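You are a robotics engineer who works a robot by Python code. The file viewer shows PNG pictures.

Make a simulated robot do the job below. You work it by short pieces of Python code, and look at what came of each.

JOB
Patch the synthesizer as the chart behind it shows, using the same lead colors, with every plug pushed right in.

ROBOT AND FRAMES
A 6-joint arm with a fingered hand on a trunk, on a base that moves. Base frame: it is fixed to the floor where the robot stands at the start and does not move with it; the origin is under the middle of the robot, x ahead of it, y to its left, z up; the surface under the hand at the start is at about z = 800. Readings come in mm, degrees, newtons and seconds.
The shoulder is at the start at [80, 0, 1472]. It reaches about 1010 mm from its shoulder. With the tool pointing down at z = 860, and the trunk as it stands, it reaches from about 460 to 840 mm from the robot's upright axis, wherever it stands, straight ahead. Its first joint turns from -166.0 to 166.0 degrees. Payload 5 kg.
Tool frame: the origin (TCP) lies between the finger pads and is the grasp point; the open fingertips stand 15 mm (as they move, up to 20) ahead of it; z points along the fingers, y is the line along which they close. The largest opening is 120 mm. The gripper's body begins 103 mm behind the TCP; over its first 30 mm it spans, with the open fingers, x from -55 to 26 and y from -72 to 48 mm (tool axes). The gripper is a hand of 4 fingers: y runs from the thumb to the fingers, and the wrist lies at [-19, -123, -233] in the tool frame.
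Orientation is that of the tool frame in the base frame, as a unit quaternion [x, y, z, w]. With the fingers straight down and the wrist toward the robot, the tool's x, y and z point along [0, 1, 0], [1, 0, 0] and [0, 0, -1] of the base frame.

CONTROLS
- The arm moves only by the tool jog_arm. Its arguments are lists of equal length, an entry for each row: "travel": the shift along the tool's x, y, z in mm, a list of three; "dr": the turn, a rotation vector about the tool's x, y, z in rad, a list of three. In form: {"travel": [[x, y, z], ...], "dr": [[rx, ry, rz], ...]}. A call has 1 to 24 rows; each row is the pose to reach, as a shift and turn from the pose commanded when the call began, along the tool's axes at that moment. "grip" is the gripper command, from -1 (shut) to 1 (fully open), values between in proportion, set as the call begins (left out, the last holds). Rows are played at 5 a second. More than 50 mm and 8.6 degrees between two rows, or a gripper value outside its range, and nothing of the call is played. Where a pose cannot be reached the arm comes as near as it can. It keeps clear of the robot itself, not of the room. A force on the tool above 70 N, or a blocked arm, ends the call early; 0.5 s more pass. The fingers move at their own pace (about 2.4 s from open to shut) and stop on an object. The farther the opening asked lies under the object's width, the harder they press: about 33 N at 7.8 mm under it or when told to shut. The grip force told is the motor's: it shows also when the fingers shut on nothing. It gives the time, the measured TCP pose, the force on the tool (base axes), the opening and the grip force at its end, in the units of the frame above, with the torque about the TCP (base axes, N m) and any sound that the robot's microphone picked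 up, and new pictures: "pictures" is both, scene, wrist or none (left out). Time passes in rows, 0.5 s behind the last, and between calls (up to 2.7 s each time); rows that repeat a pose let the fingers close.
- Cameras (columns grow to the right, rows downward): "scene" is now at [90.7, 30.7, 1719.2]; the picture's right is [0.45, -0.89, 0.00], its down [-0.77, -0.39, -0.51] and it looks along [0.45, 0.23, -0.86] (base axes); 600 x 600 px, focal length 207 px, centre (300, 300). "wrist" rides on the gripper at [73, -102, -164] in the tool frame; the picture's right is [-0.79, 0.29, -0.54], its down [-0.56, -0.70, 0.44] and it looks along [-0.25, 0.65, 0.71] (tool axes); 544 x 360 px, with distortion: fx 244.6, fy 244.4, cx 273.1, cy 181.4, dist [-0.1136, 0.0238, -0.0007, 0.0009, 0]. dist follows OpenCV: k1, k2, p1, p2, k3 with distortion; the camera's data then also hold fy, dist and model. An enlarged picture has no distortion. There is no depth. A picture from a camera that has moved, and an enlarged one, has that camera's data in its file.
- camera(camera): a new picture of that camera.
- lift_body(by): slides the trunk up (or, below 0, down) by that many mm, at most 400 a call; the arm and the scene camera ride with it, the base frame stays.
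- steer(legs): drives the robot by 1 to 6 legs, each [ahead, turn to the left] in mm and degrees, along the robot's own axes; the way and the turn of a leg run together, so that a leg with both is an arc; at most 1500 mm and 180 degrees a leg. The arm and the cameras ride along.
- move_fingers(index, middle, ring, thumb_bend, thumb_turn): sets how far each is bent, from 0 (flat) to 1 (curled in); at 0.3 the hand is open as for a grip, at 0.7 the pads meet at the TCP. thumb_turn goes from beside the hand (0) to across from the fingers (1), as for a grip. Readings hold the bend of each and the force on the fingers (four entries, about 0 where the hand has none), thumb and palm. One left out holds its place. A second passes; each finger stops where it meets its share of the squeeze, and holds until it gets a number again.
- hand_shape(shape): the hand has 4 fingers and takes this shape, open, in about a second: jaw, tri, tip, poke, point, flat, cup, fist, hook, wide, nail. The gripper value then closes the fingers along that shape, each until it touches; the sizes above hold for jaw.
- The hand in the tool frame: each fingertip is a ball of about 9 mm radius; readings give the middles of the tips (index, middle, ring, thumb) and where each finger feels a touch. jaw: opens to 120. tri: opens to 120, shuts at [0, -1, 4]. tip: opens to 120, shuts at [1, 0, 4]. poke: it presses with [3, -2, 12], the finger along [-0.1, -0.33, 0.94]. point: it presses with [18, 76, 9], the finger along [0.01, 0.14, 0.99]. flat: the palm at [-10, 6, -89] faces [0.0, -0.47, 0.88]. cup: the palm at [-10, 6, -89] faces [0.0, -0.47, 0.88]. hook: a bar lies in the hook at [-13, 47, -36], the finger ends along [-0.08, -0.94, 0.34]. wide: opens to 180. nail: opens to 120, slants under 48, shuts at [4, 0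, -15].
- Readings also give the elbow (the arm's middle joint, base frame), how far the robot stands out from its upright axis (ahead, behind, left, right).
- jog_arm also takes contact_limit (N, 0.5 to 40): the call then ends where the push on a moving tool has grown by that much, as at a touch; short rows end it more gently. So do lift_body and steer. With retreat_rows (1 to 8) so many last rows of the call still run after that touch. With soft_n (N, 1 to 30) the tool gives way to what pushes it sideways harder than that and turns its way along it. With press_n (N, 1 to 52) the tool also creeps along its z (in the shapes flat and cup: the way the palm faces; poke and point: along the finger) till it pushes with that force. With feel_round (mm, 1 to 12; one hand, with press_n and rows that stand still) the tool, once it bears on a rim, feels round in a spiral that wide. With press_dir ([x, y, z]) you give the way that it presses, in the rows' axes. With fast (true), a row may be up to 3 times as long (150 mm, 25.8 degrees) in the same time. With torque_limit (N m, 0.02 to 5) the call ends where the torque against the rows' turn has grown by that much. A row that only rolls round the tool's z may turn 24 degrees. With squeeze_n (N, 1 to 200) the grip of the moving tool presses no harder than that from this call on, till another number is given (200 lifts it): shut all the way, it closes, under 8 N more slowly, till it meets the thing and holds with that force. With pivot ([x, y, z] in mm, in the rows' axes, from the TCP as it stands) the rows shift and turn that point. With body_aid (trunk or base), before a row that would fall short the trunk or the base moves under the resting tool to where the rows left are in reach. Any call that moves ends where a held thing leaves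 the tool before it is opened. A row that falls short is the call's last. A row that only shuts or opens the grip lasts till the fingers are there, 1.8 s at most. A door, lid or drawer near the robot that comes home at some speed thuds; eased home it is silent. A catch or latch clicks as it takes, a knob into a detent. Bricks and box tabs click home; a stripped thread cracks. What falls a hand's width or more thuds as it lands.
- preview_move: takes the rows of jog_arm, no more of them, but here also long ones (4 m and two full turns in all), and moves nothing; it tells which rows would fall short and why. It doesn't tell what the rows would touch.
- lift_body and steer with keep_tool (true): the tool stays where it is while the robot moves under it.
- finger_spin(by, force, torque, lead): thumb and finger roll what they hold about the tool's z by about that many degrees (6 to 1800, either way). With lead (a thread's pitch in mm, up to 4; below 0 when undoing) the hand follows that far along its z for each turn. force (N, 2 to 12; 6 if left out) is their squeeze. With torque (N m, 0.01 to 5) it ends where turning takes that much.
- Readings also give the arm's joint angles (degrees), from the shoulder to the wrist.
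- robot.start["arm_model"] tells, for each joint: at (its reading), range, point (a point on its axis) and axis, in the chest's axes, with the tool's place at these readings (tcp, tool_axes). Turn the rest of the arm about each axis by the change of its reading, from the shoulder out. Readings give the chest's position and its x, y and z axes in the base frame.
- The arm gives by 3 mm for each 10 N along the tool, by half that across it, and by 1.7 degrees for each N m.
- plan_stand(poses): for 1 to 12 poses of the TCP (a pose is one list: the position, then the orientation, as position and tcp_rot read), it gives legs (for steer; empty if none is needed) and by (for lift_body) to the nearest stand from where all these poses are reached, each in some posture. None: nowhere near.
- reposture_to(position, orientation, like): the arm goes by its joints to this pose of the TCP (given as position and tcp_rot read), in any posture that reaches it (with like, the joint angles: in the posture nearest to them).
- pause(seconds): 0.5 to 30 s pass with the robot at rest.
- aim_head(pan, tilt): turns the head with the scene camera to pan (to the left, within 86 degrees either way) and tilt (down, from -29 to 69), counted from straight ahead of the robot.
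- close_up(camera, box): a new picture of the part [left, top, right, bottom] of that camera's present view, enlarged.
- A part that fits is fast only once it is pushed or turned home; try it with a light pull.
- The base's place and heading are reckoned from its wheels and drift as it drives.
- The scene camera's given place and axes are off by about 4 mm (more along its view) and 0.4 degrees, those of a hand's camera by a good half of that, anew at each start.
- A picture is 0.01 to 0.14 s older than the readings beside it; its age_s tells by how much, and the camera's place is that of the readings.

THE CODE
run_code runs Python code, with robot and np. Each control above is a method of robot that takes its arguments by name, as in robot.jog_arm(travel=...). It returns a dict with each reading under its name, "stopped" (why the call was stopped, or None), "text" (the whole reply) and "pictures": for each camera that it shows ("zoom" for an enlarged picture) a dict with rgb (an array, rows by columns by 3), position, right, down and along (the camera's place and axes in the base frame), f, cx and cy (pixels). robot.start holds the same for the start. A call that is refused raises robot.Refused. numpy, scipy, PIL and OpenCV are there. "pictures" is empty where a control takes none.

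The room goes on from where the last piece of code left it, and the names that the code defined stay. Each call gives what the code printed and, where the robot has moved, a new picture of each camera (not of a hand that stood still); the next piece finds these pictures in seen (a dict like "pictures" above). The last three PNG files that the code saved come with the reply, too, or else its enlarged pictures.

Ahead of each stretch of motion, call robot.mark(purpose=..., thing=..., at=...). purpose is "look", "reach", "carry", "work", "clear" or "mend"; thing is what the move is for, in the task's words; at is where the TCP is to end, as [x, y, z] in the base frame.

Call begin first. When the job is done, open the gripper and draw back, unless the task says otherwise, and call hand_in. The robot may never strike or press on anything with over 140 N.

Request:
begin()

```text
The code runs in /workdir/runs/start0.
clock: 0.0
position: [531.6, 270.4, 1144.0]
tcp_rot: [0.707, 0.707, 0.0, 0.0]
force: [1.1, 0.4, -0.2]
wrist_torque: [-0.05, 0.02, 0.01]
opening: 119.2
gripper_force: 0.0
shape: jaw
bend: [0.3, 0.3, 0.3, 0.3, 0.97]
finger forces: [0.0, 0.0, 0.0, 0.0, 0.0, 0.0]
fingertips: [[8.0, 67.6, 3.8], [-13.7, 68.7, 5.0], [-35.8, 68.8, 0.7], [-0.6, -68.3, 1.5]]
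joint angles: [-37.4, 23.0, 0.0, 123.9, -23.6, -114.1, 21.3]
elbow: [236.4, 116.6, 1115.8]
trunk travel left (down, up): [-751.0, 89.0]
robot x, y, heading: [-2.7, 3.1, -0.2]
stands out: [623.0, 296.0, 361.0, 338.0]
chest position: [0.8, -0.7, 1471.9]
chest axes: [[1.0, 0.0, -0.0001], [0.0, 1.0, -0.0001], [0.0001, 0.0001, 1.0]]
head pan, tilt: [26.8, 59.4]
at 0 s; pictures: scene, wrist
```

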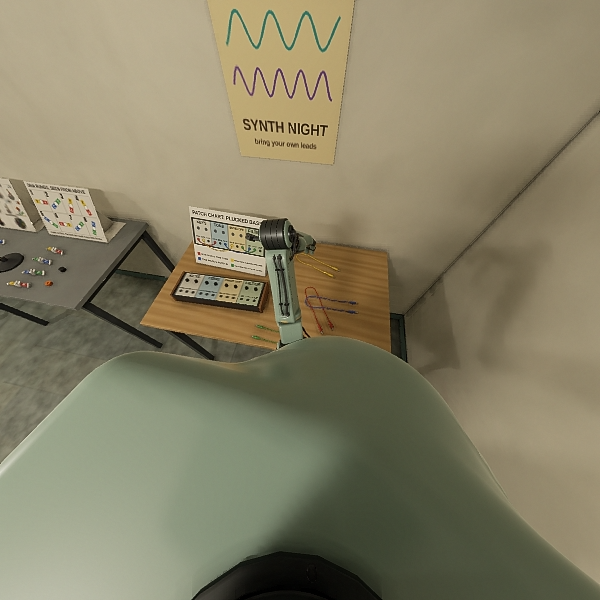

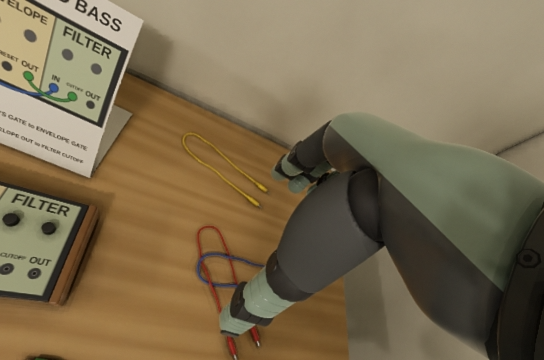

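```python
import json
print({k:v for k,v in robot.start.items() if k not in ('pictures',)})
for k,v in robot.start['pictures'].items():
    print(k,{a:b for a,b in v.items() if a!='rgb'})
from PIL import Image
def save(p,name):
    Image.fromarray(np.asarray(p['rgb']).astype('uint8')).save(name)
r=robot.close_up(camera='scene',box=[180,190,290,300]); print(r['text']); Z1=r['pictures']['zoom']; save(Z1,'z1.png')
r=robot.close_up(camera='scene',box=[165,240,275,350]); Z2=r['pictures']['zoom']; save(Z2,'z2.png')
r=robot.close_up(camera='scene',box=[235,225,375,365]); Z3=r['pictures']['zoom']; save(Z3,'z3.png')
print({a:b for a,b in Z3.items() if a!='rgb'}, Z3['rgb'].shape)
```

```text
{'stopped': None, 'text': 'clock: 0.0\nposition: [531.6, 270.4, 1144.0]\ntcp_rot: [0.707, 0.707, 0.0, 0.0]\nforce: [1.1, 0.4, -0.2]\nwrist_torque: [-0.05, 0.02, 0.01]\nopening: 119.2\ngripper_force: 0.0\nshape: jaw\nbend: [0.3, 0.3, 0.3, 0.3, 0.97]\nfinger forces: [0.0, 0.0, 0.0, 0.0, 0.0, 0.0]\nfingertips: [[8.0, 67.6, 3.8], [-13.7, 68.7, 5.0], [-35.8, 68.8, 0.7], [-0.6, -68.3, 1.5]]\njoint angles: [-37.4, 23.0, 0.0, 123.9, -23.6, -114.1, 21.3]\nelbow: [236.4, 116.6, 1115.8]\ntrunk travel left (down, up): [-751.0, 89.0]\nrobot x, y, heading: [-2.7, 3.1, -0.2]\nstands out: [623.0, 296.0, 361.0, 338.0]\nchest position: [0.8, -0.7, 1471.9]\nchest axes: [[1.0, 0.0, -0.0001], [0.0, 1.0, -0.0001], [0.0001, 0.0001, 1.0]]\nhead pan, tilt: [26.8, 59.4]', 'clock': 0.0, 'position': [531.6, 270.4, 1144.0], 'tcp_rot': [0.707, 0.707, 0.0, 0.0], 'force': [1.1, 0.4, -0.2], 'wrist_torque': [-0.05, 0.02, 0.01], 'opening': 119.2, 'gripper_force': 0.0, 'shape': 'jaw', 'bend': [0.3, 0.3, 0.3, 0.3, 0.97], 'finger forces': [0.0, 0.0, 0.0, 0.0, 0.0, 0.0], 'fingertips': [[8.0, 67.6, 3.8], [-13.7, 68.7, 5.0], [-35.8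, 68.8, 0.7], [-0.6, -68.3, 1.5]], 'joint angles': [-37.4, 23.0, 0.0, 123.9, -23.6, -114.1, 21.3], 'elbow': [236.4, 116.6, 1115.8], 'trunk travel left (down, up)': [-751.0, 89.0], 'robot x, y, heading': [-2.7, 3.1, -0.2], 'stands out': [623.0, 296.0, 361.0, 338.0], 'chest position': [0.8, -0.7, 1471.9], 'chest axes': [[1.0, 0.0, -0.0001], [0.0, 1.0, -0.0001], [0.0001, 0.0001, 1.0]], 'head pan, tilt': [26.8, 59.4], 'arm_model': {'at': [-37.4, 23.0, 0.0, 123.92, -23.58, -114.1, 21.32], 'range': [[-164.0, 164.0], [-66.0, 124.0], [0.0, 0.0], [2.0, 147.0], [-164.0, 164.0], [-115.0, 115.0], [-172.0, 172.0]], 'point': [[79.9, -0.1, 105.1], [79.9, -0.1, 0.1], [117.8, 28.9, -112.3], [234.6, 118.2, -359.5], [307.5, 173.9, -289.5], [407.7, 250.5, -95.9], [449.8, 250.6, -151.8]], 'axis': [[0.0001, 0.0001, -1.0], [0.6074, -0.7944, 0.0], [0.0, 0.0, 0.0], [0.6074, -0.7944, 0.0], [0.4336, 0.3315, 0.8379], [0.2904, -0.9317, 0.2183], [0.6017, 0.0004, -0.7987]], 'slides': [False, False, False, False, False, False, False], 'tcp': [530.6, 270.1, -328.9], 'tool_axes': [[0.0, 1.0, 0.0005], [1.0, 0.0, -0.0001], [-0.0001, 0.0005, -1.0]]}}
scene {'position': array([  90.7,   30.7, 1719.2]), 'right': array([ 0.4505, -0.8928,  0.    ]), 'down': array([-0.7688, -0.3879, -0.5085]), 'along': array([ 0.454 ,  0.229 , -0.8611]), 'f': 206.9, 'cx': 300.0, 'cy': 300.0, 'age_s': 0.096}
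wrist {'position': array([ 429.8,  343.2, 1307.3]), 'right': array([ 0.2891, -0.79  ,  0.5407]), 'down': array([-0.7009, -0.5595, -0.4425]), 'along': array([ 0.652 , -0.251 , -0.7154]), 'f': 244.6, 'cx': 273.1, 'cy': 181.4, 'fy': 244.4, 'dist': array([-0.1136,  0.0238, -0.0007,  0.0009,  0.    ]), 'model': 'radial', 'age_s': 0.109}
5.45 times; it has an f, cx and cy of its own
{'position': array([  90.7,   30.7, 1719.2]), 'right': array([ 0.4505, -0.8928,  0.    ]), 'down': array([-0.7688, -0.3879, -0.5085]), 'along': array([ 0.454 ,  0.229 , -0.8611]), 'f': 886.6, 'cx': 278.6, 'cy': 321.4, 'age_s': 0.096} (600, 600, 3)
at 0 s; pictures: z1.png, z2.png, z3.png
```

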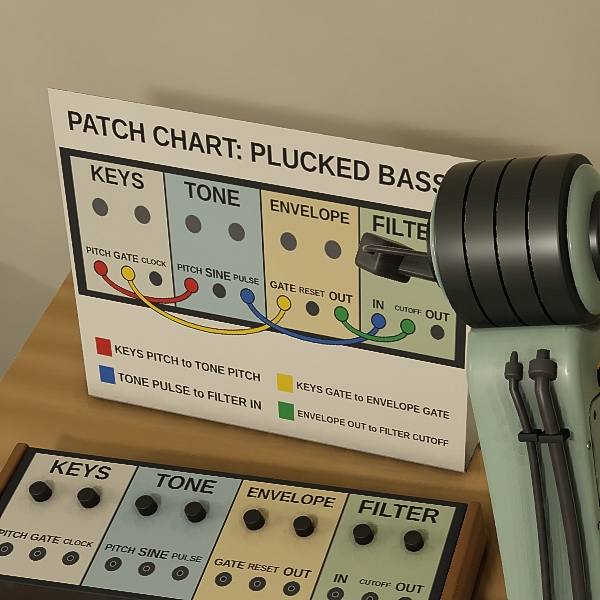

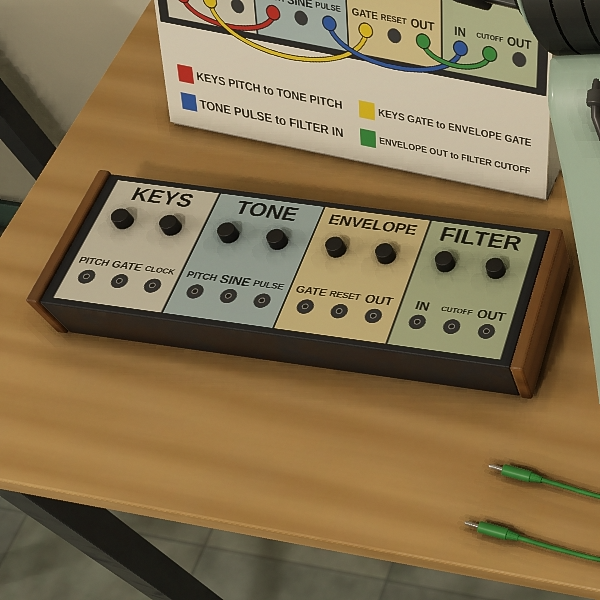

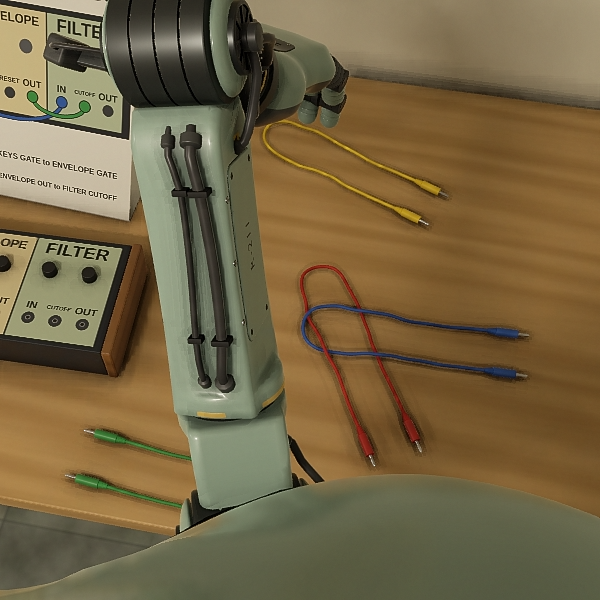

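```python
def zoom(cam,box,name=None):
    r=robot.close_up(camera=cam,box=box); p=r['pictures']['zoom']
    if name: save(p,name)
    return p
def ray(p,u,v):
    x=(u-p['cx'])/p['f']; y=(v-p['cy'])/p.get('fy',p['f'])
    if 'dist' in p and p['dist'] is not None:
        import cv2
        K=np.array([[p['f'],0,p['cx']],[0,p['fy'],p['cy']],[0,0,1.]])
        x,y=cv2.undistortPoints(np.array([[[u,v]]],float),K,np.array(p['dist']))[0,0]
    d=np.array(p['right'])*x+np.array(p['down'])*y+np.array(p['along'])
    return np.array(p['position'],float),d/np.linalg.norm(d)
def onz(p,u,v,z):
    o,d=ray(p,u,v); return o+d*(z-o[2])/d[2]
def proj(p,X):
    d=np.array(X,float)-p['position']; x=d@p['right']/(d@p['along']); y=d@p['down']/(d@p['along'])
    if 'dist' in p and p['dist'] is not None:
        k1,k2,p1,p2,k3=p['dist']; r2=x*x+y*y; s=1+k1*r2+k2*r2*r2
        x,y=x*s+2*p1*x*y+p2*(r2+2*x*x), y*s+p1*(r2+2*y*y)+2*p2*x*y
    return np.array([p['cx']+p['f']*x,p['cy']+p.get('fy',p['f'])*y])
def tri(obs):
    A=np.zeros((3,3));b=np.zeros(3);R=[]
    for p,u,v in obs:
        o,d=ray(p,u,v);M=np.eye(3)-np.outer(d,d);A+=M;b+=M@o;R.append((M,o))
    X=np.linalg.solve(A,b)
    return X,[round(float(np.linalg.norm(M@(X-o))),1) for M,o in R]
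np.set_printoptions(precision=2,suppress=True,linewidth=150)
W1=zoom('wrist',[0,170,140,320],'w1.png')
W2=zoom('wrist',[165,120,305,360],'w2.png')
Z4=zoom('scene',[310,290,365,345],'z4.png')
for p in (W1,W2,Z4): print({a:b for a,b in p.items() if a!='rgb'}, p['rgb'].shape)
```

```text
{'position': array([ 429.8,  343.2, 1307.3]), 'right': array([ 0.29, -0.79,  0.54]), 'down': array([-0.7 , -0.56, -0.44]), 'along': array([ 0.65, -0.25, -0.72]), 'f': 504.3, 'cx': 658.6, 'cy': 26.1, 'age_s': 0.109} (358, 544, 3)
{'position': array([ 429.8,  343.2, 1307.3]), 'right': array([ 0.29, -0.79,  0.54]), 'down': array([-0.7 , -0.56, -0.44]), 'along': array([ 0.65, -0.25, -0.72]), 'f': 339.4, 'cx': 330.2, 'cy': 87.7, 'age_s': 0.109} (358, 544, 3)
{'position': array([  90.7,   30.7, 1719.2]), 'right': array([ 0.45, -0.89,  0.  ]), 'down': array([-0.77, -0.39, -0.51]), 'along': array([ 0.45,  0.23, -0.86]), 'f': 2256.8, 'cx': -109.1, 'cy': 109.1, 'age_s': 0.096} (600, 600, 3)
at 0 s; pictures: w1.png, w2.png, z4.png
```

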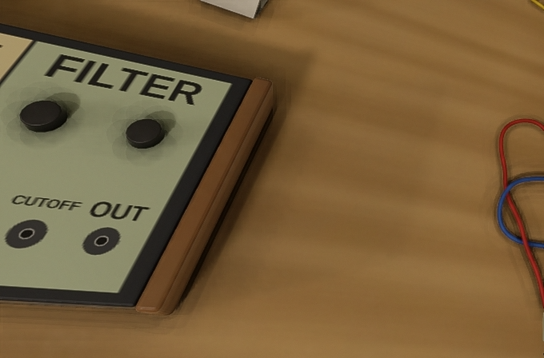

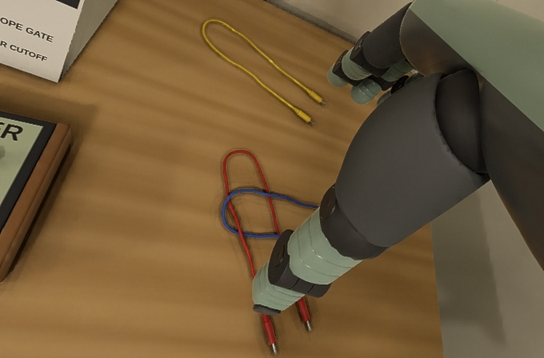

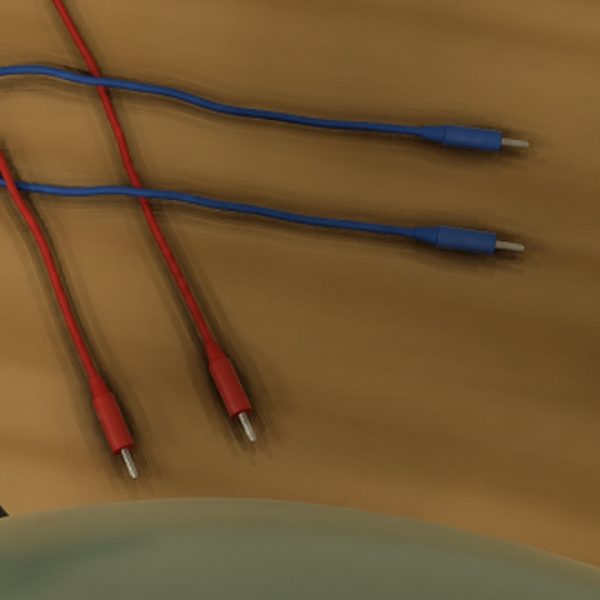

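```python
Z5=zoom('scene',[298,284,334,320],'z5.png')
W3=zoom('wrist',[185,235,255,305],'w3.png')
Z6=zoom('scene',[222,275,272,325],'z6.png')
```

```text
at 0 s; pictures: z5.png, w3.png, z6.png
```

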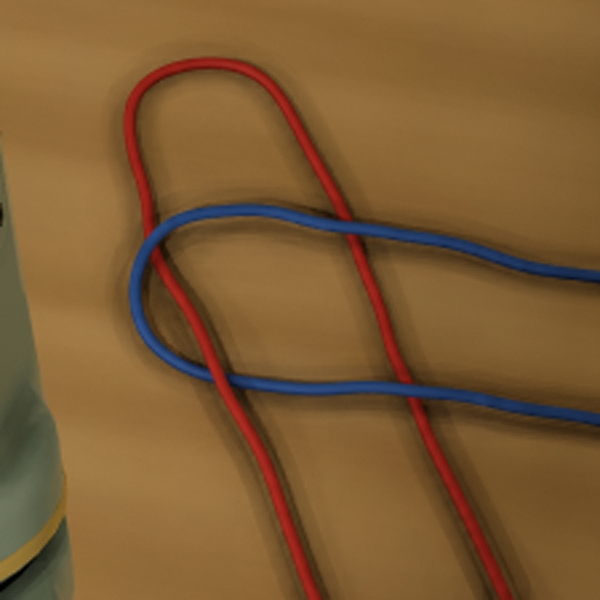

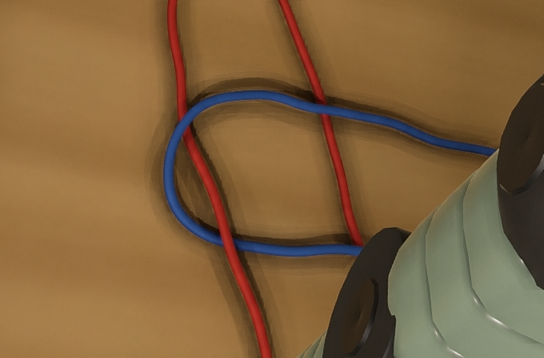

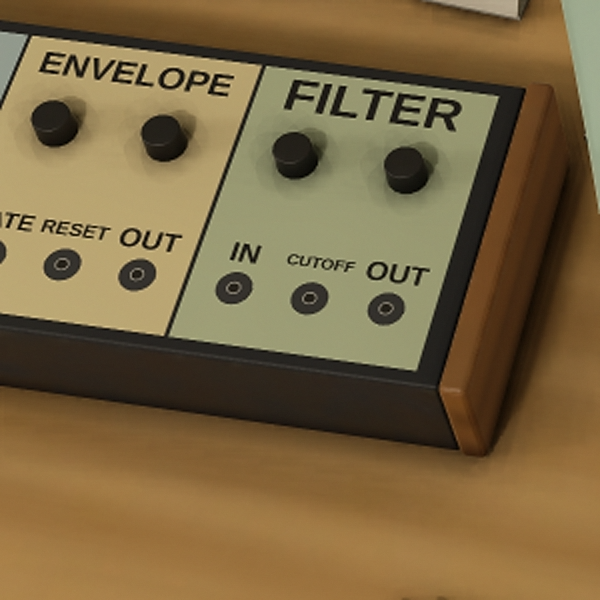

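```python
print('FILTER OUT',tri([(Z6,386,308),(W1,101.5,240.5)]))
print('FILTER CUTOFF',tri([(Z6,309.5,297.5),(W1,26.5,233.5)]))
print('knob2 top',tri([(Z6,405,163),(W1,143,130)]))
print('knob1 top',tri([(Z6,293,147),(W1,41,113)]))
print('panel corner fr',tri([(Z6,417,371),(W1,118,293)]))
print('panel corner br',tri([(Z6,499,97),(W1,231,81)]))
print('red tip L',tri([(Z4,135,477),(W2,275,353)]))
print('red tip R',tri([(Z4,253,441),(W2,309,331)]))
print('yel tip far',tri([(Z3,448,197),(W2,325,104)]))
print('yel tip near',tri([(Z3,429,225),(W2,313,125)]))
print('chart corner',tri([(Z6,520,19),(W1,254,17)]))
print('cross',tri([(Z5,222,380),(W3,228,242)]))
print('cross',tri([(Z5,350,228),(W3,324,109)]))
```

```text
FILTER OUT (array([440.93, 456.65, 858.5 ]), [1.5, 1.5])
FILTER CUTOFF (array([430.88, 486.44, 859.58]), [1.6, 1.6])
knob2 top (array([499.67, 484.76, 865.78]), [2.0, 2.0])
knob1 top (array([483.64, 527.64, 870.72]), [1.8, 1.8])
panel corner fr (array([422.17, 429.92, 858.14]), [1.5, 1.5])
panel corner br (array([555.29, 476.67, 847.19]), [1.7, 1.7])
red tip L (array([455.39,  98.08, 805.18]), [0.8, 0.8])
red tip R (array([492.63,  59.22, 806.22]), [1.2, 1.2])
yel tip far (array([846.89, 162.24, 799.36]), [1.2, 1.2])
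yel tip near (array([791.54, 167.58, 797.93]), [0.9, 0.9])
chart corner (array([625.82, 518.78, 793.48]), [1.8, 1.8])
cross (array([562.75, 206.34, 801.31]), [0.5, 0.5])
cross (array([630.66, 192.71, 803.77]), [0.6, 0.6])
at 0 s; pictures: none, as the robot has not moved
```

```python
import cv2
def topview(p,z,xr,yr,s):
    xs=np.arange(xr[1],xr[0],-s); ys=np.arange(yr[1],yr[0],-s)
    X,Y=np.meshgrid(xs,ys,indexing='ij')
    D=np.stack([X,Y,np.full_like(X,z)],-1)-p['position']
    w=D@p['along']; x=D@p['right']/w; y=D@p['down']/w
    if 'dist' in p:
        k1,k2,p1,p2,k3=p['dist']; r2=x*x+y*y; sc=1+k1*r2+k2*r2*r2
        x,y=x*sc+2*p1*x*y+p2*(r2+2*x*x), y*sc+p1*(r2+2*y*y)+2*p2*x*y
    U=(p['cx']+p['f']*x).astype('float32'); V=(p['cy']+p.get('fy',p['f'])*y).astype('float32')
    return cv2.remap(np.asarray(p['rgb']).astype('uint8'),U,V,cv2.INTER_CUBIC)
def grid(im,xr,yr,s,step=50):
    im=im.copy()
    for x in np.arange(np.ceil(xr[0]/step)*step,xr[1],step):
        v=int((xr[1]-x)/s); cv2.line(im,(0,v),(8,v),(255,255,255),1); cv2.putText(im,str(int(x)),(10,v+4),0,0.35,(255,255,255),1)
        for y in np.arange(np.ceil(yr[0]/step)*step,yr[1],step):
            u=int((yr[1]-y)/s); cv2.circle(im,(u,v),1,(255,255,255),-1)
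    for y in np.arange(np.ceil(yr[0]/step)*step,yr[1],step):
        u=int((yr[1]-y)/s); cv2.putText(im,str(int(y)),(u-10,12),0,0.35,(255,255,255),1)
    return im
Z7=zoom('scene',[135,130,405,400])
xr=(50.,1000.);yr=(-150.,1000.)
Image.fromarray(grid(topview(Z7,800.,xr,yr,1.0),xr,yr,1.0)).save('top.png')
jpx=[(87,276),(119.5,281),(152.5,285.5),(195,291.5),(228.5,296),(262,300.5),(305.5,306.5),(339,311),(373.5,316),(417.5,322),(451.5,326.5),(486.5,331)]
for z in (845,855):
    J=np.array([onz(Z2,u,v,z) for u,v in jpx]); print(J, np.linalg.norm(np.diff(J,axis=0),axis=1))
C=[onz(Z2,u,v,850) for u,v in [(54,298),(119,180),(537,235),(503,360)]]
print(np.array(C)); print([np.linalg.norm(C[i]-C[(i+1)%4]) for i in range(4)])
for n,p,a,b,c in [('redL',Z4,(135,477),(122,448),(103,395)),('redR',Z4,(253,441),(240,411),(219,361)),('blueF',Z4,(529,145),(501,142),(443,135)),('blueN',Z4,(524,248),(495,244),(437,236)),('greenF',Z2,(489,467),(503,470),(535,475)),('greenN',Z2,(465,523),(479,526),(511,532))]:
    A,B,Cc=[onz(p,*q,805) for q in (a,b,c)]
    print(n,A,B,Cc,np.linalg.norm(A-B),np.linalg.norm(B-Cc),np.degrees(np.arctan2(*(A-Cc)[[1,0]])))
```

```text
[[330.31 824.01 845.  ]
 [339.63 793.34 845.  ]
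 [349.52 762.8  845.  ]
 [362.02 723.54 845.  ]
 [372.01 692.92 845.  ]
 [381.95 662.46 845.  ]
 [394.65 623.01 845.  ]
 [404.49 592.88 845.  ]
 [414.25 561.77 845.  ]
 [426.95 522.55 845.  ]
 [436.83 492.5  845.  ]
 [447.07 461.79 845.  ]] [32.05 32.1  41.21 32.2  32.05 41.44 31.7  32.61 41.22 31.63 32.37]
[[327.57 814.94 855.  ]
 [336.78 784.62 855.  ]
 [346.56 754.43 855.  ]
 [358.91 715.61 855.  ]
 [368.79 685.35 855.  ]
 [378.62 655.23 855.  ]
 [391.18 616.23 855.  ]
 [400.9  586.45 855.  ]
 [410.55 555.69 855.  ]
 [423.11 516.93 855.  ]
 [432.87 487.22 855.  ]
 [442.99 456.86 855.  ]] [31.69 31.74 40.74 31.83 31.68 40.97 31.33 32.23 40.75 31.27 32.  ]
[[297.29 829.27 850.  ]
 [427.42 870.82 850.  ]
 [554.49 474.57 850.  ]
 [426.67 430.08 850.  ]]
[np.float64(136.6073465053603), np.float64(416.1189094390856), np.float64(135.34308360865825), np.float64(419.6329367777888)]
redL [456.19  97.71 805.  ] [465.84 108.06 805.  ] [484.77 125.48 805.  ] 14.146401251378325 25.724779260642354 -135.82853790697766
redR [494.34  58.74 805.  ] [504.78  69.08 805.  ] [522.65  86.38 805.  ] 14.691512733385858 24.877639042708985 -135.68390002883444
blueF [689.32  -0.44 805.  ] [684.98  11.74 805.  ] [676.37  37.17 805.  ] 12.928943267558557 26.8493355783541 -70.99263668508907
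blueN [636.78 -15.74 805.  ] [632.8   -3.32 805.  ] [624.8  21.6 805. ] 13.046901114130153 26.173102802099347 -72.20651408537398
greenF [347.98 403.4  805.  ] [351.1 390.9 805. ] [359.7  363.38 805.  ] 12.890973112757665 28.83271694698433 106.3299572575713
greenN [295.16 393.24 805.  ] [298.28 381.08 805.  ] [306.03 353.83 805.  ] 12.55320005147697 28.329168632353177 105.40746068165721
at 0 s; pictures: top.png
```

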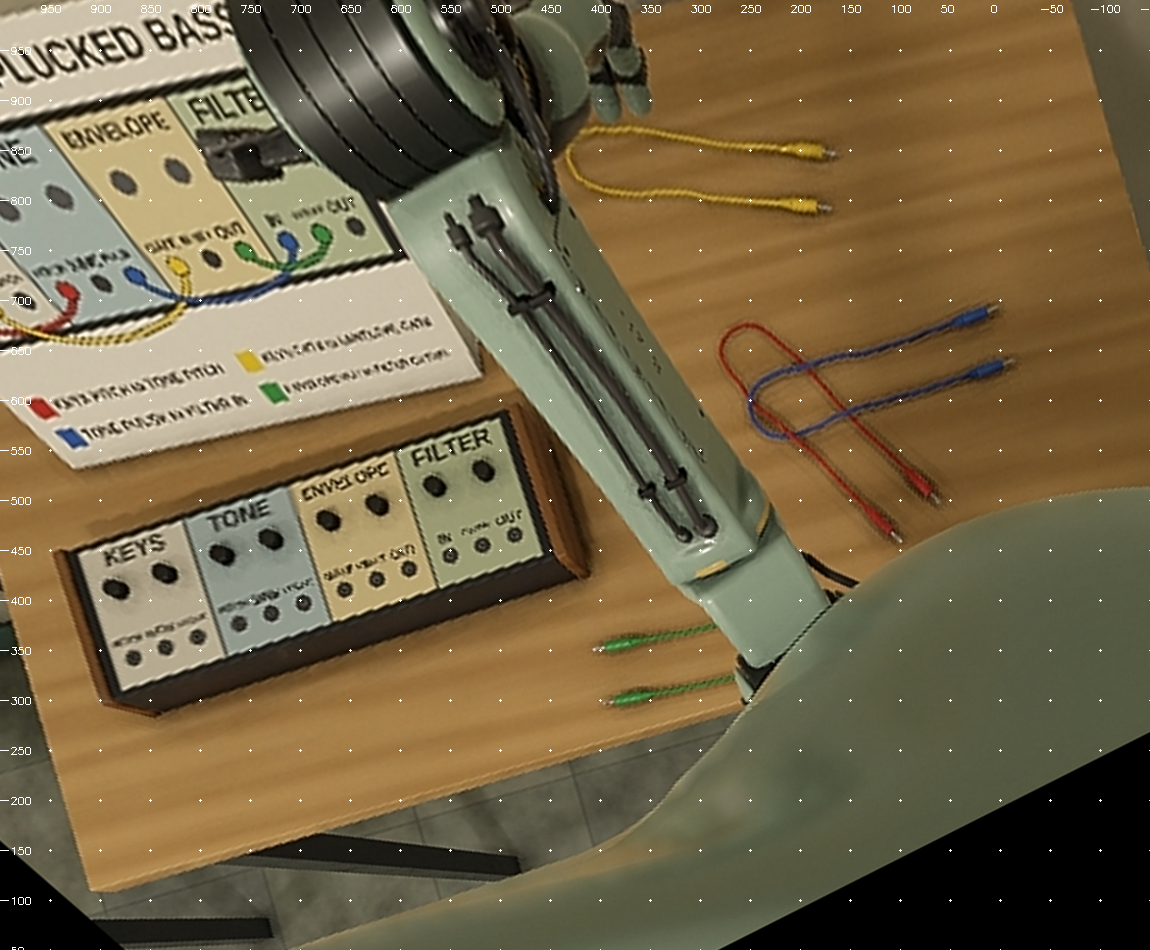

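```python
W4=zoom('wrist',[260,135,345,205],'w4.png')
W5=zoom('wrist',[205,260,305,350],'w5.png')
Z8=zoom('scene',[280,225,325,270],'z8.png')
from scipy.spatial.transform import Rotation as Rot
AM=robot.start['arm_model']
AT=np.array(AM['at']);PT=np.array(AM['point']);AX=np.array(AM['axis']);RG=np.array(AM['range'])
R0=np.array(AM['tool_axes']).T; P0=np.array(AM['tcp'])
def fk(q,full=False):
    R=np.eye(3);t=np.zeros(3);pts=[];axs=[]
    for i in range(7):
        pts.append(R@PT[i]+t);axs.append(R@AX[i])
        if i==2: continue
        Ri=Rot.from_rotvec(AX[i]/np.linalg.norm(AX[i])*np.radians(q[i]-AT[i])).as_matrix()
        t=R@(PT[i]-Ri@PT[i])+t; R=R@Ri
    if full: return R@P0+t,R@R0,np.array(pts),np.array(axs)
    return R@P0+t,R@R0
print(fk([0,0,0,0,0,0,0],True))
print(fk([0,0,0,90,0,0,0],True))
```

```text
(array([   37.95,    19.43, -1006.86]), array([[-0. ,  0.8, -0.6],
       [ 1. ,  0. ,  0. ],
       [ 0. , -0.6, -0.8]]), array([[  79.9 ,   -0.1 ,  105.1 ],
       [  79.9 ,   -0.09,    0.1 ],
       [  79.9 ,   -0.06, -122.01],
       [ 118.64,   -0.04, -407.01],
       [  79.97,   -0.07, -515.74],
       [  79.95,   -0.05, -746.8 ],
       [  79.97,    0.02, -816.78]]), array([[ 0.,  0., -1.],
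       [ 0., -1., -0.],
       [ 0.,  0.,  0.],
       [ 0., -1., -0.],
       [-0.,  0., -1.],
       [ 0., -1., -0.],
       [ 0.,  0., -1.]]))
(array([ 718.49,   19.41, -487.69]), array([[ 0. ,  0.6,  0.8],
       [ 1. , -0. ,  0. ],
       [ 0. ,  0.8, -0.6]]), array([[  79.9 ,   -0.1 ,  105.1 ],
       [  79.9 ,   -0.09,    0.1 ],
       [  79.9 ,   -0.06, -122.01],
       [ 118.64,   -0.04, -407.01],
       [ 227.37,   -0.07, -445.68],
       [ 458.43,   -0.07, -445.7 ],
       [ 528.41,    0.  , -445.68]]), array([[ 0.,  0., -1.],
       [ 0., -1., -0.],
       [ 0.,  0.,  0.],
       [ 0., -1., -0.],
       [ 1.,  0., -0.],
       [-0., -1., -0.],
       [ 1., -0.,  0.]]))
at 0 s; pictures: w4.png, w5.png, z8.png
```

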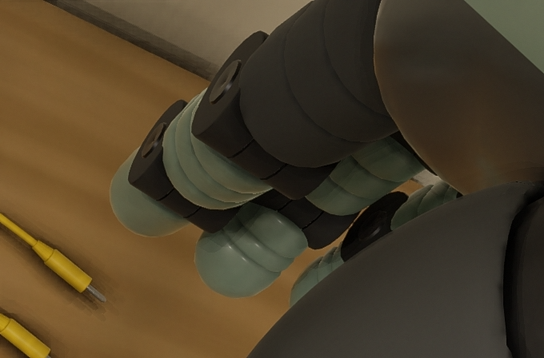

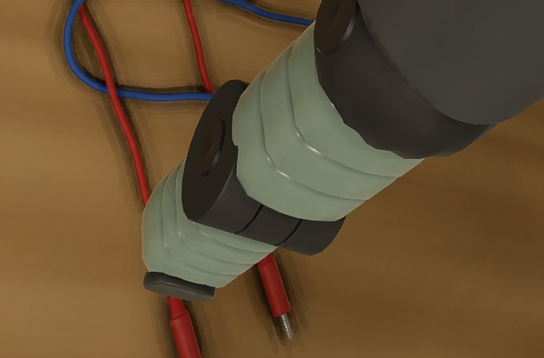

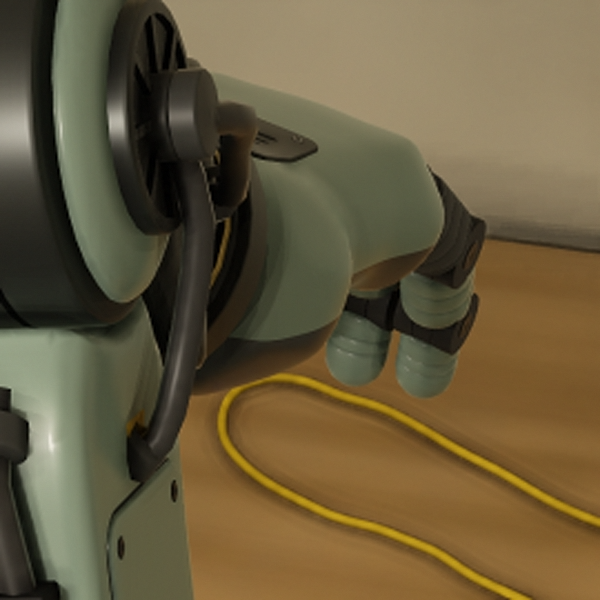

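```python
pz,Rz0,ptz,axz=fk([0]*7,True)
Wt=Rz0.T@(ptz[5]-pz); print('wrist in tool',Wt)
def Ry(a): return Rot.from_rotvec([0,np.radians(a),0]).as_matrix()
def Rz(a): return Rot.from_rotvec([0,0,np.radians(a)]).as_matrix()
def Rx(a): return Rot.from_rotvec([np.radians(a),0,0]).as_matrix()
U=np.array([38.74,-407.1]); F=np.array([-38.69,-339.8]); LU=np.linalg.norm(U); LF=np.linalg.norm(F)
aU=np.arctan2(U[0],-U[1]); aF=np.arctan2(F[0],-F[1])
def ik(P,R,chest,hd=0):
    Rc=Rz(hd); P=Rc.T@(np.array(P,float)-chest); R=Rc.T@R
    W=P+R@Wt-np.array([79.9,0,0.1]); r=np.hypot(W[0],W[1]); q1=-np.degrees(np.arctan2(W[1],W[0]))
    d=np.hypot(r,W[2]); c=(d*d-LU*LU-LF*LF)/(2*LU*LF)
    if abs(c)>1: return []
    e=np.arccos(c); q4=np.degrees(e+aU-aF)
    q2=np.degrees(np.arctan2(r,-W[2])-np.arctan2(LF*np.sin(e),LU+LF*np.cos(e))-aU)
    M=(Rz(-q1)@Ry(-(q2+q4))).T@R@Rz0.T
    out=[]
    for s in (1,-1):
        b=s*np.arccos(np.clip(M[2,2],-1,1)); a=np.arctan2(s*M[1,2],s*M[0,2]); g=np.arctan2(s*M[2,1],-s*M[2,0])
        out.append(np.array([q1,q2,0,q4,-np.degrees(a),-np.degrees(b),-np.degrees(g)]))
    return out
def margin(q):
    i=[0,1,3,4,5,6]; lo=RG[:,0].copy(); lo[3]=25
    return min(np.min(q[i]-lo[i]),np.min(RG[i,1]-q[i]))
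def Rq(q): return Rot.from_quat(q).as_matrix()
print(ik([531.6,270.4,1144],Rq([.707,.707,0,0]),np.array([0.8,-0.7,1471.9])))
def Rpick(hd,th):
    a=np.array([np.cos(np.radians(hd)),np.sin(np.radians(hd)),0]); t=np.radians(th); up=np.array([0,0,1.])
    z=-np.cos(t)*up+np.sin(t)*a; x=np.cos(t)*a+np.sin(t)*up
    return np.column_stack([x,np.cross(z,x),z])
def Rins(hd,th):
    h=np.array([np.cos(np.radians(hd)),np.sin(np.radians(hd)),0]); t=np.radians(th); up=np.array([0,0,1.])
    z=np.cos(t)*h-np.sin(t)*up; x=-np.cos(t)*up-np.sin(t)*h
    return np.column_stack([x,np.cross(z,x),z])
S0=robot.start['pictures']['scene']
print('floor corner',onz(S0,403,315,0),onz(S0,406,358,0),'table',onz(S0,139,323,800),onz(S0,388,252,800),onz(S0,391,345,800),'legs',onz(S0,212,358,0))
picks={'gF':([355,378,808],106),'gN':([302,368,808],105.5),'bF':([681,24,808],-71),'bN':([629,9,808],-72),'rL':([475,117,808],-136),'rR':([514,78,808],-136),'yN':([795,195,808],-93),'yF':([850,190,808],-98)}
for ch in ([0,0,1472],[0,300,1472],[100,300,1400],[100,400,1350],[50,500,1350],[150,300,1350]):
    print(ch)
    for n,(P,hd) in picks.items():
        print('  ',n,[ (np.round(q[[0,1,3,4,5,6]]).astype(int).tolist(),int(margin(q))) for q in ik(P,Rpick(hd,35),np.array(ch,float),15)])
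```

```text
wrist in tool [ -19.48 -122.94 -232.98]
[array([ -37.5 ,   23.19,    0.  ,  123.82,  -23.68, -114.21,   21.31]), array([ -37.5 ,   23.19,    0.  ,  123.82,  156.32,  114.21, -158.69])]
floor corner [1282.57 -435.65    0.  ] [ 894.56 -546.81    0.  ] table [108.71 912.82 800.  ] [1109.89  -44.43  800.  ] [ 549.43 -203.94  800.  ] legs [170.99 887.16   0.  ]
[0, 0, 1472]
   gF [([-27, -14, 97, 15, -35, 29], 49), ([-27, -14, 97, -165, 35, -151], 0)]
   gN [([-34, -20, 102, 5, -32, 43], 45), ([-34, -20, 102, -175, 32, -137], -11)]
   bF []
   bN []
   rL []
   rR []
   yN []
   yF []
[0, 300, 1472]
   gF [([46, -19, 101, 50, -80, -43], 34), ([46, -19, 101, -130, 80, 137], 33)]
   gN [([57, -24, 104, 49, -87, -51], 28), ([57, -24, 104, -131, 87, 129], 28)]
   bF []
   bN []
   rL []
   rR []
   yN []
   yF []
[100, 300, 1400]
   gF [([65, -32, 121, 48, -99, -50], 15), ([65, -32, 121, -132, 99, 130], 15)]
   gN [([85, -35, 122, 43, -112, -66], 2), ([85, -35, 122, -137, 112, 114], 2)]
   bF [([26, 33, 48, -45, -100, 161], 10), ([26, 33, 48, 135, 100, -19], 14)]
   bN [([29, 24, 63, -47, -103, 155], 11), ([29, 24, 63, 133, 103, -25], 11)]
   rL [([36, 22, 66, -13, -136, -148], -20), ([36, 22, 66, 167, 136, 32], -20)]
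   rR [([38, 31, 51, -14, -129, -149], -14), ([38, 31, 51, 166, 129, 31], -14)]
   yN []
   yF []
[100, 400, 1350]
   gF [([80, -19, 122, 50, -120, -50], -4), ([80, -19, 122, -130, 120, 130], -4)]
   gN [([94, -20, 122, 47, -129, -61], -13), ([94, -20, 122, -133, 129, 119], -13)]
   bF [([36, 37, 50, -48, -98, 150], 17), ([36, 37, 50, 132, 98, -30], 17)]
   bN [([39, 29, 64, -49, -100, 145], 15), ([39, 29, 64, 131, 100, -35], 15)]
   rL [([45, 28, 64, -24, -137, -164], -22), ([45, 28, 64, 156, 137, 16], -22)]
   rR [([47, 39, 45, -22, -129, -161], -13), ([47, 39, 45, 158, 129, 19], -13)]
   yN []
   yF []
[50, 500, 1350]
   gF [([80, -3, 108, 51, -120, -48], -5), ([80, -3, 108, -129, 120, 132], -5)]
   gN [([89, -5, 109, 49, -127, -54], -11), ([89, -5, 109, -131, 127, 126], -11)]
   bF []
   bN []
   rL []
   rR []
   yN []
   yF []
[150, 300, 1350]
   gF [([82, -37, 131, 46, -116, -58], 0), ([82, -37, 131, -134, 116, 122], 0)]
   gN [([107, -37, 131, 36, -132, -80], -16), ([107, -37, 131, -144, 132, 100], -16)]
   bF [([27, 23, 74, -49, -110, 149], 4), ([27, 23, 74, 131, 110, -31], 4)]
   bN [([31, 16, 84, -50, -111, 145], 4), ([31, 16, 84, 130, 111, -35], 4)]
   rL [([38, 14, 86, -20, -147, -157], -31), ([38, 14, 86, 160, 147, 23], -31)]
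   rR [([40, 22, 74, -21, -143, -159], -27), ([40, 22, 74, 159, 143, 21], -27)]
   yN []
   yF []
at 0 s; pictures: none, as the robot has not moved
```

```python
cur={'P':np.array(robot.start['position']),'R':Rq(robot.start['tcp_rot'])}
def rows_to(poses,P=None,R=None):
    P=cur['P'] if P is None else P; R=cur['R'] if R is None else R
    return [ (R.T@(np.array(p,float)-P)).tolist() for p,r in poses],[Rot.from_matrix(R.T@r).as_rotvec().tolist() for p,r in poses]
Rd=cur['R']
for z in (800,650):
    poses=[([450,0,z],Rd)]+[([x,0,z],Rd) for x in (400,350,300,250,200,150,100,50,0)]
    t,d=rows_to(poses)
    r=robot.preview_move(travel=t,dr=d); print(r['text']); print()
print(r.keys())
print(robot.plan_stand(poses=[[850,190,812]+Rot.from_matrix(Rpick(-98,50)@Rz(180)).as_quat().tolist()])['text'])
```

```text
would fall short: row 1, 2, 3, 4, 5, 6, 7, 8, 9, 10 (row 1: the arm would meet the robot's body; short by 73.0 mm and 0.0 degrees; no clear posture reaches the last pose from here; it does with the base -200.0 mm ahead and 0.0 to the left; with body_aid the robot looks for a place from which the rows are in reach)
fingertips at the last pose, as now bent (base frame): [[67.0, 8.0, 795.0], [68.0, -14.0, 794.0], [68.0, -36.0, 799.0], [-70.0, 0.0, 797.0]]

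would fall short: row 2, 3, 4, 5, 6, 7, 8, 9, 10 (row 2: the arm would meet the robot's body; short by 8.0 mm and 0.0 degrees; no clear posture reaches the last pose from here; it does with the base -200.0 mm ahead and 0.0 to the left; with body_aid the robot looks for a place from which the rows are in reach)
fingertips at the last pose, as now bent (base frame): [[67.0, 8.0, 645.0], [68.0, -14.0, 644.0], [68.0, -36.0, 649.0], [-70.0, 0.0, 647.0]]

dict_keys(['stopped', 'text', 'would fall short', 'fingertips at the last pose, as now bent (base frame)', 'pictures'])
legs: [[0.0, 45.0], [212.1, 0.0], [0.0, -45.0]]
by: -300.0
at 0 s; pictures: scene, wrist
```

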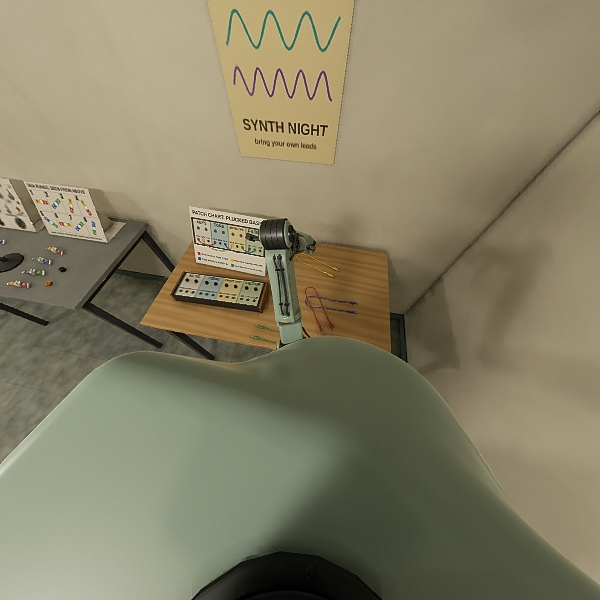

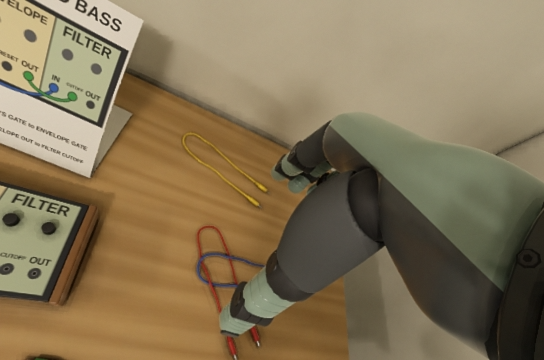

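```python
chest=np.array(robot.start['chest position']); q0=np.array(robot.start['joint angles'])
import re
for q1 in (-90,-60,-40,-20,0,20,40,60,90):
    qs=[]
    qa=np.array([q1,20,0,70,0,-50,0.])
    for s in np.linspace(0.2,1,5): qs.append(q0+(qa-q0)*s)
    q2s=list(range(15,-61,-5))
    for q2 in q2s: qs.append(np.array([q1,q2,0,90-q2*0.6,0,-40,0.]))
    poses=[(fk(q)[0]+chest,fk(q)[1]) for q in qs]
    t,d=rows_to(poses)
    r=robot.preview_move(travel=t,dr=d); tx=r['text'].split('\n')[0]
    m=re.search(r'row (\d+)',tx)
    if m:
        i=int(m.group(1))-1; print(q1,qs[i][1],'elbow',fk(qs[i],True)[2][3]+chest,tx[tx.find('('):][:90])
    else: print(q1,tx)
```

```text
-90 every row is in reach
-60 every row is in reach
-40 -20.0 elbow [   1.93  -66.88 1076.19] (row 13: the arm would meet the robot's body; short by 24.0 mm and 1.0 degrees; no clear p
-20 -20.0 elbow [ -15.93  -35.94 1076.19] (row 13: the arm would meet the robot's body; short by 38.0 mm and 2.0 degrees; no clear p
0 -20.0 elbow [ -22.14   -0.75 1076.19] (row 13: the arm would meet the robot's body; short by 25.0 mm and 1.0 degrees; no clear p
20 -20.0 elbow [ -15.93   34.44 1076.2 ] (row 13: the arm would meet the robot's body; short by 36.0 mm and 2.0 degrees; no clear p
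40 -20.0 elbow [   1.93   65.38 1076.2 ] (row 13: the arm would meet the robot's body; short by 23.0 mm and 1.0 degrees; no clear p
60 every row is in reach
90 every row is in reach
at 0 s; pictures: scene, wrist
```

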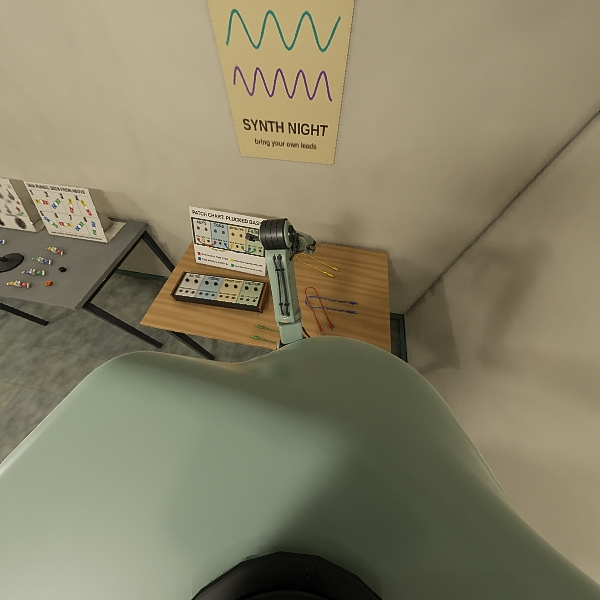

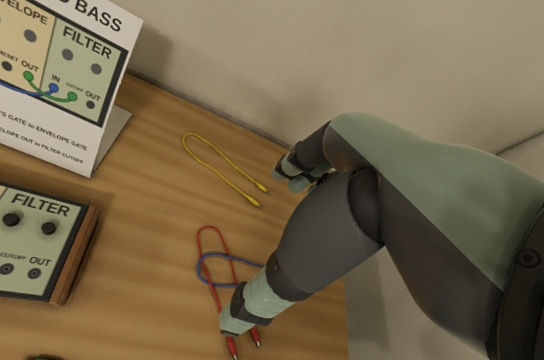

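```python
LOG=[]
def upd(r,show=True):
    cur['P']=np.array(r['position'],float); cur['R']=Rq(r['tcp_rot']); cur['q']=np.array(r['joint angles']); cur['r']=r
    cur['chest']=np.array(r['chest position']); ca=np.array(r['chest axes']); cur['hd']=np.degrees(np.arctan2(ca[0][1],ca[0][0]))
    LOG.append({k:v for k,v in r.items() if k!='pictures'})
    if show: print(r['text'])
    return r
robot.mark(purpose='reach',thing='green lead plug',at=[355,378,812])
r=upd(robot.hand_shape(shape='tip'))
W6=zoom('wrist',[180,100,420,360],'w6.png')
Z9=zoom('scene',[280,225,325,270],'z9.png')
```

```text
clock: 0.9
position: [531.5, 270.4, 1144.1]
tcp_rot: [0.707, 0.707, 0.0, 0.0]
force: [-1.3, 0.0, 0.1]
wrist_torque: [0.0, 0.02, 0.0]
opening: 115.8
gripper_force: 0.1
shape: tip
bend: [0.32, 0.9, 0.94, 0.3, 0.97]
finger forces: [0.0, 0.0, 0.1, 0.0, 0.1, 0.0]
fingertips: [[-0.7, 64.6, 4.8], [-12.3, -3.9, -50.4], [-33.2, -8.5, -62.3], [-0.1, -69.6, 1.4]]
joint angles: [-37.4, 23.0, 0.0, 123.9, -23.6, -114.1, 21.3]
elbow: [236.4, 116.6, 1115.8]
trunk travel left (down, up): [-751.0, 89.0]
robot x, y, heading: [-2.7, 3.1, -0.2]
stands out: [607.0, 296.0, 361.0, 338.0]
chest position: [0.7, -0.7, 1471.9]
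chest axes: [[1.0, 0.0, 0.0], [0.0, 1.0, -0.0001], [0.0, 0.0001, 1.0]]
head pan, tilt: [26.8, 59.4]
at 1 s; pictures: scene, wrist, w6.png, z9.png
```

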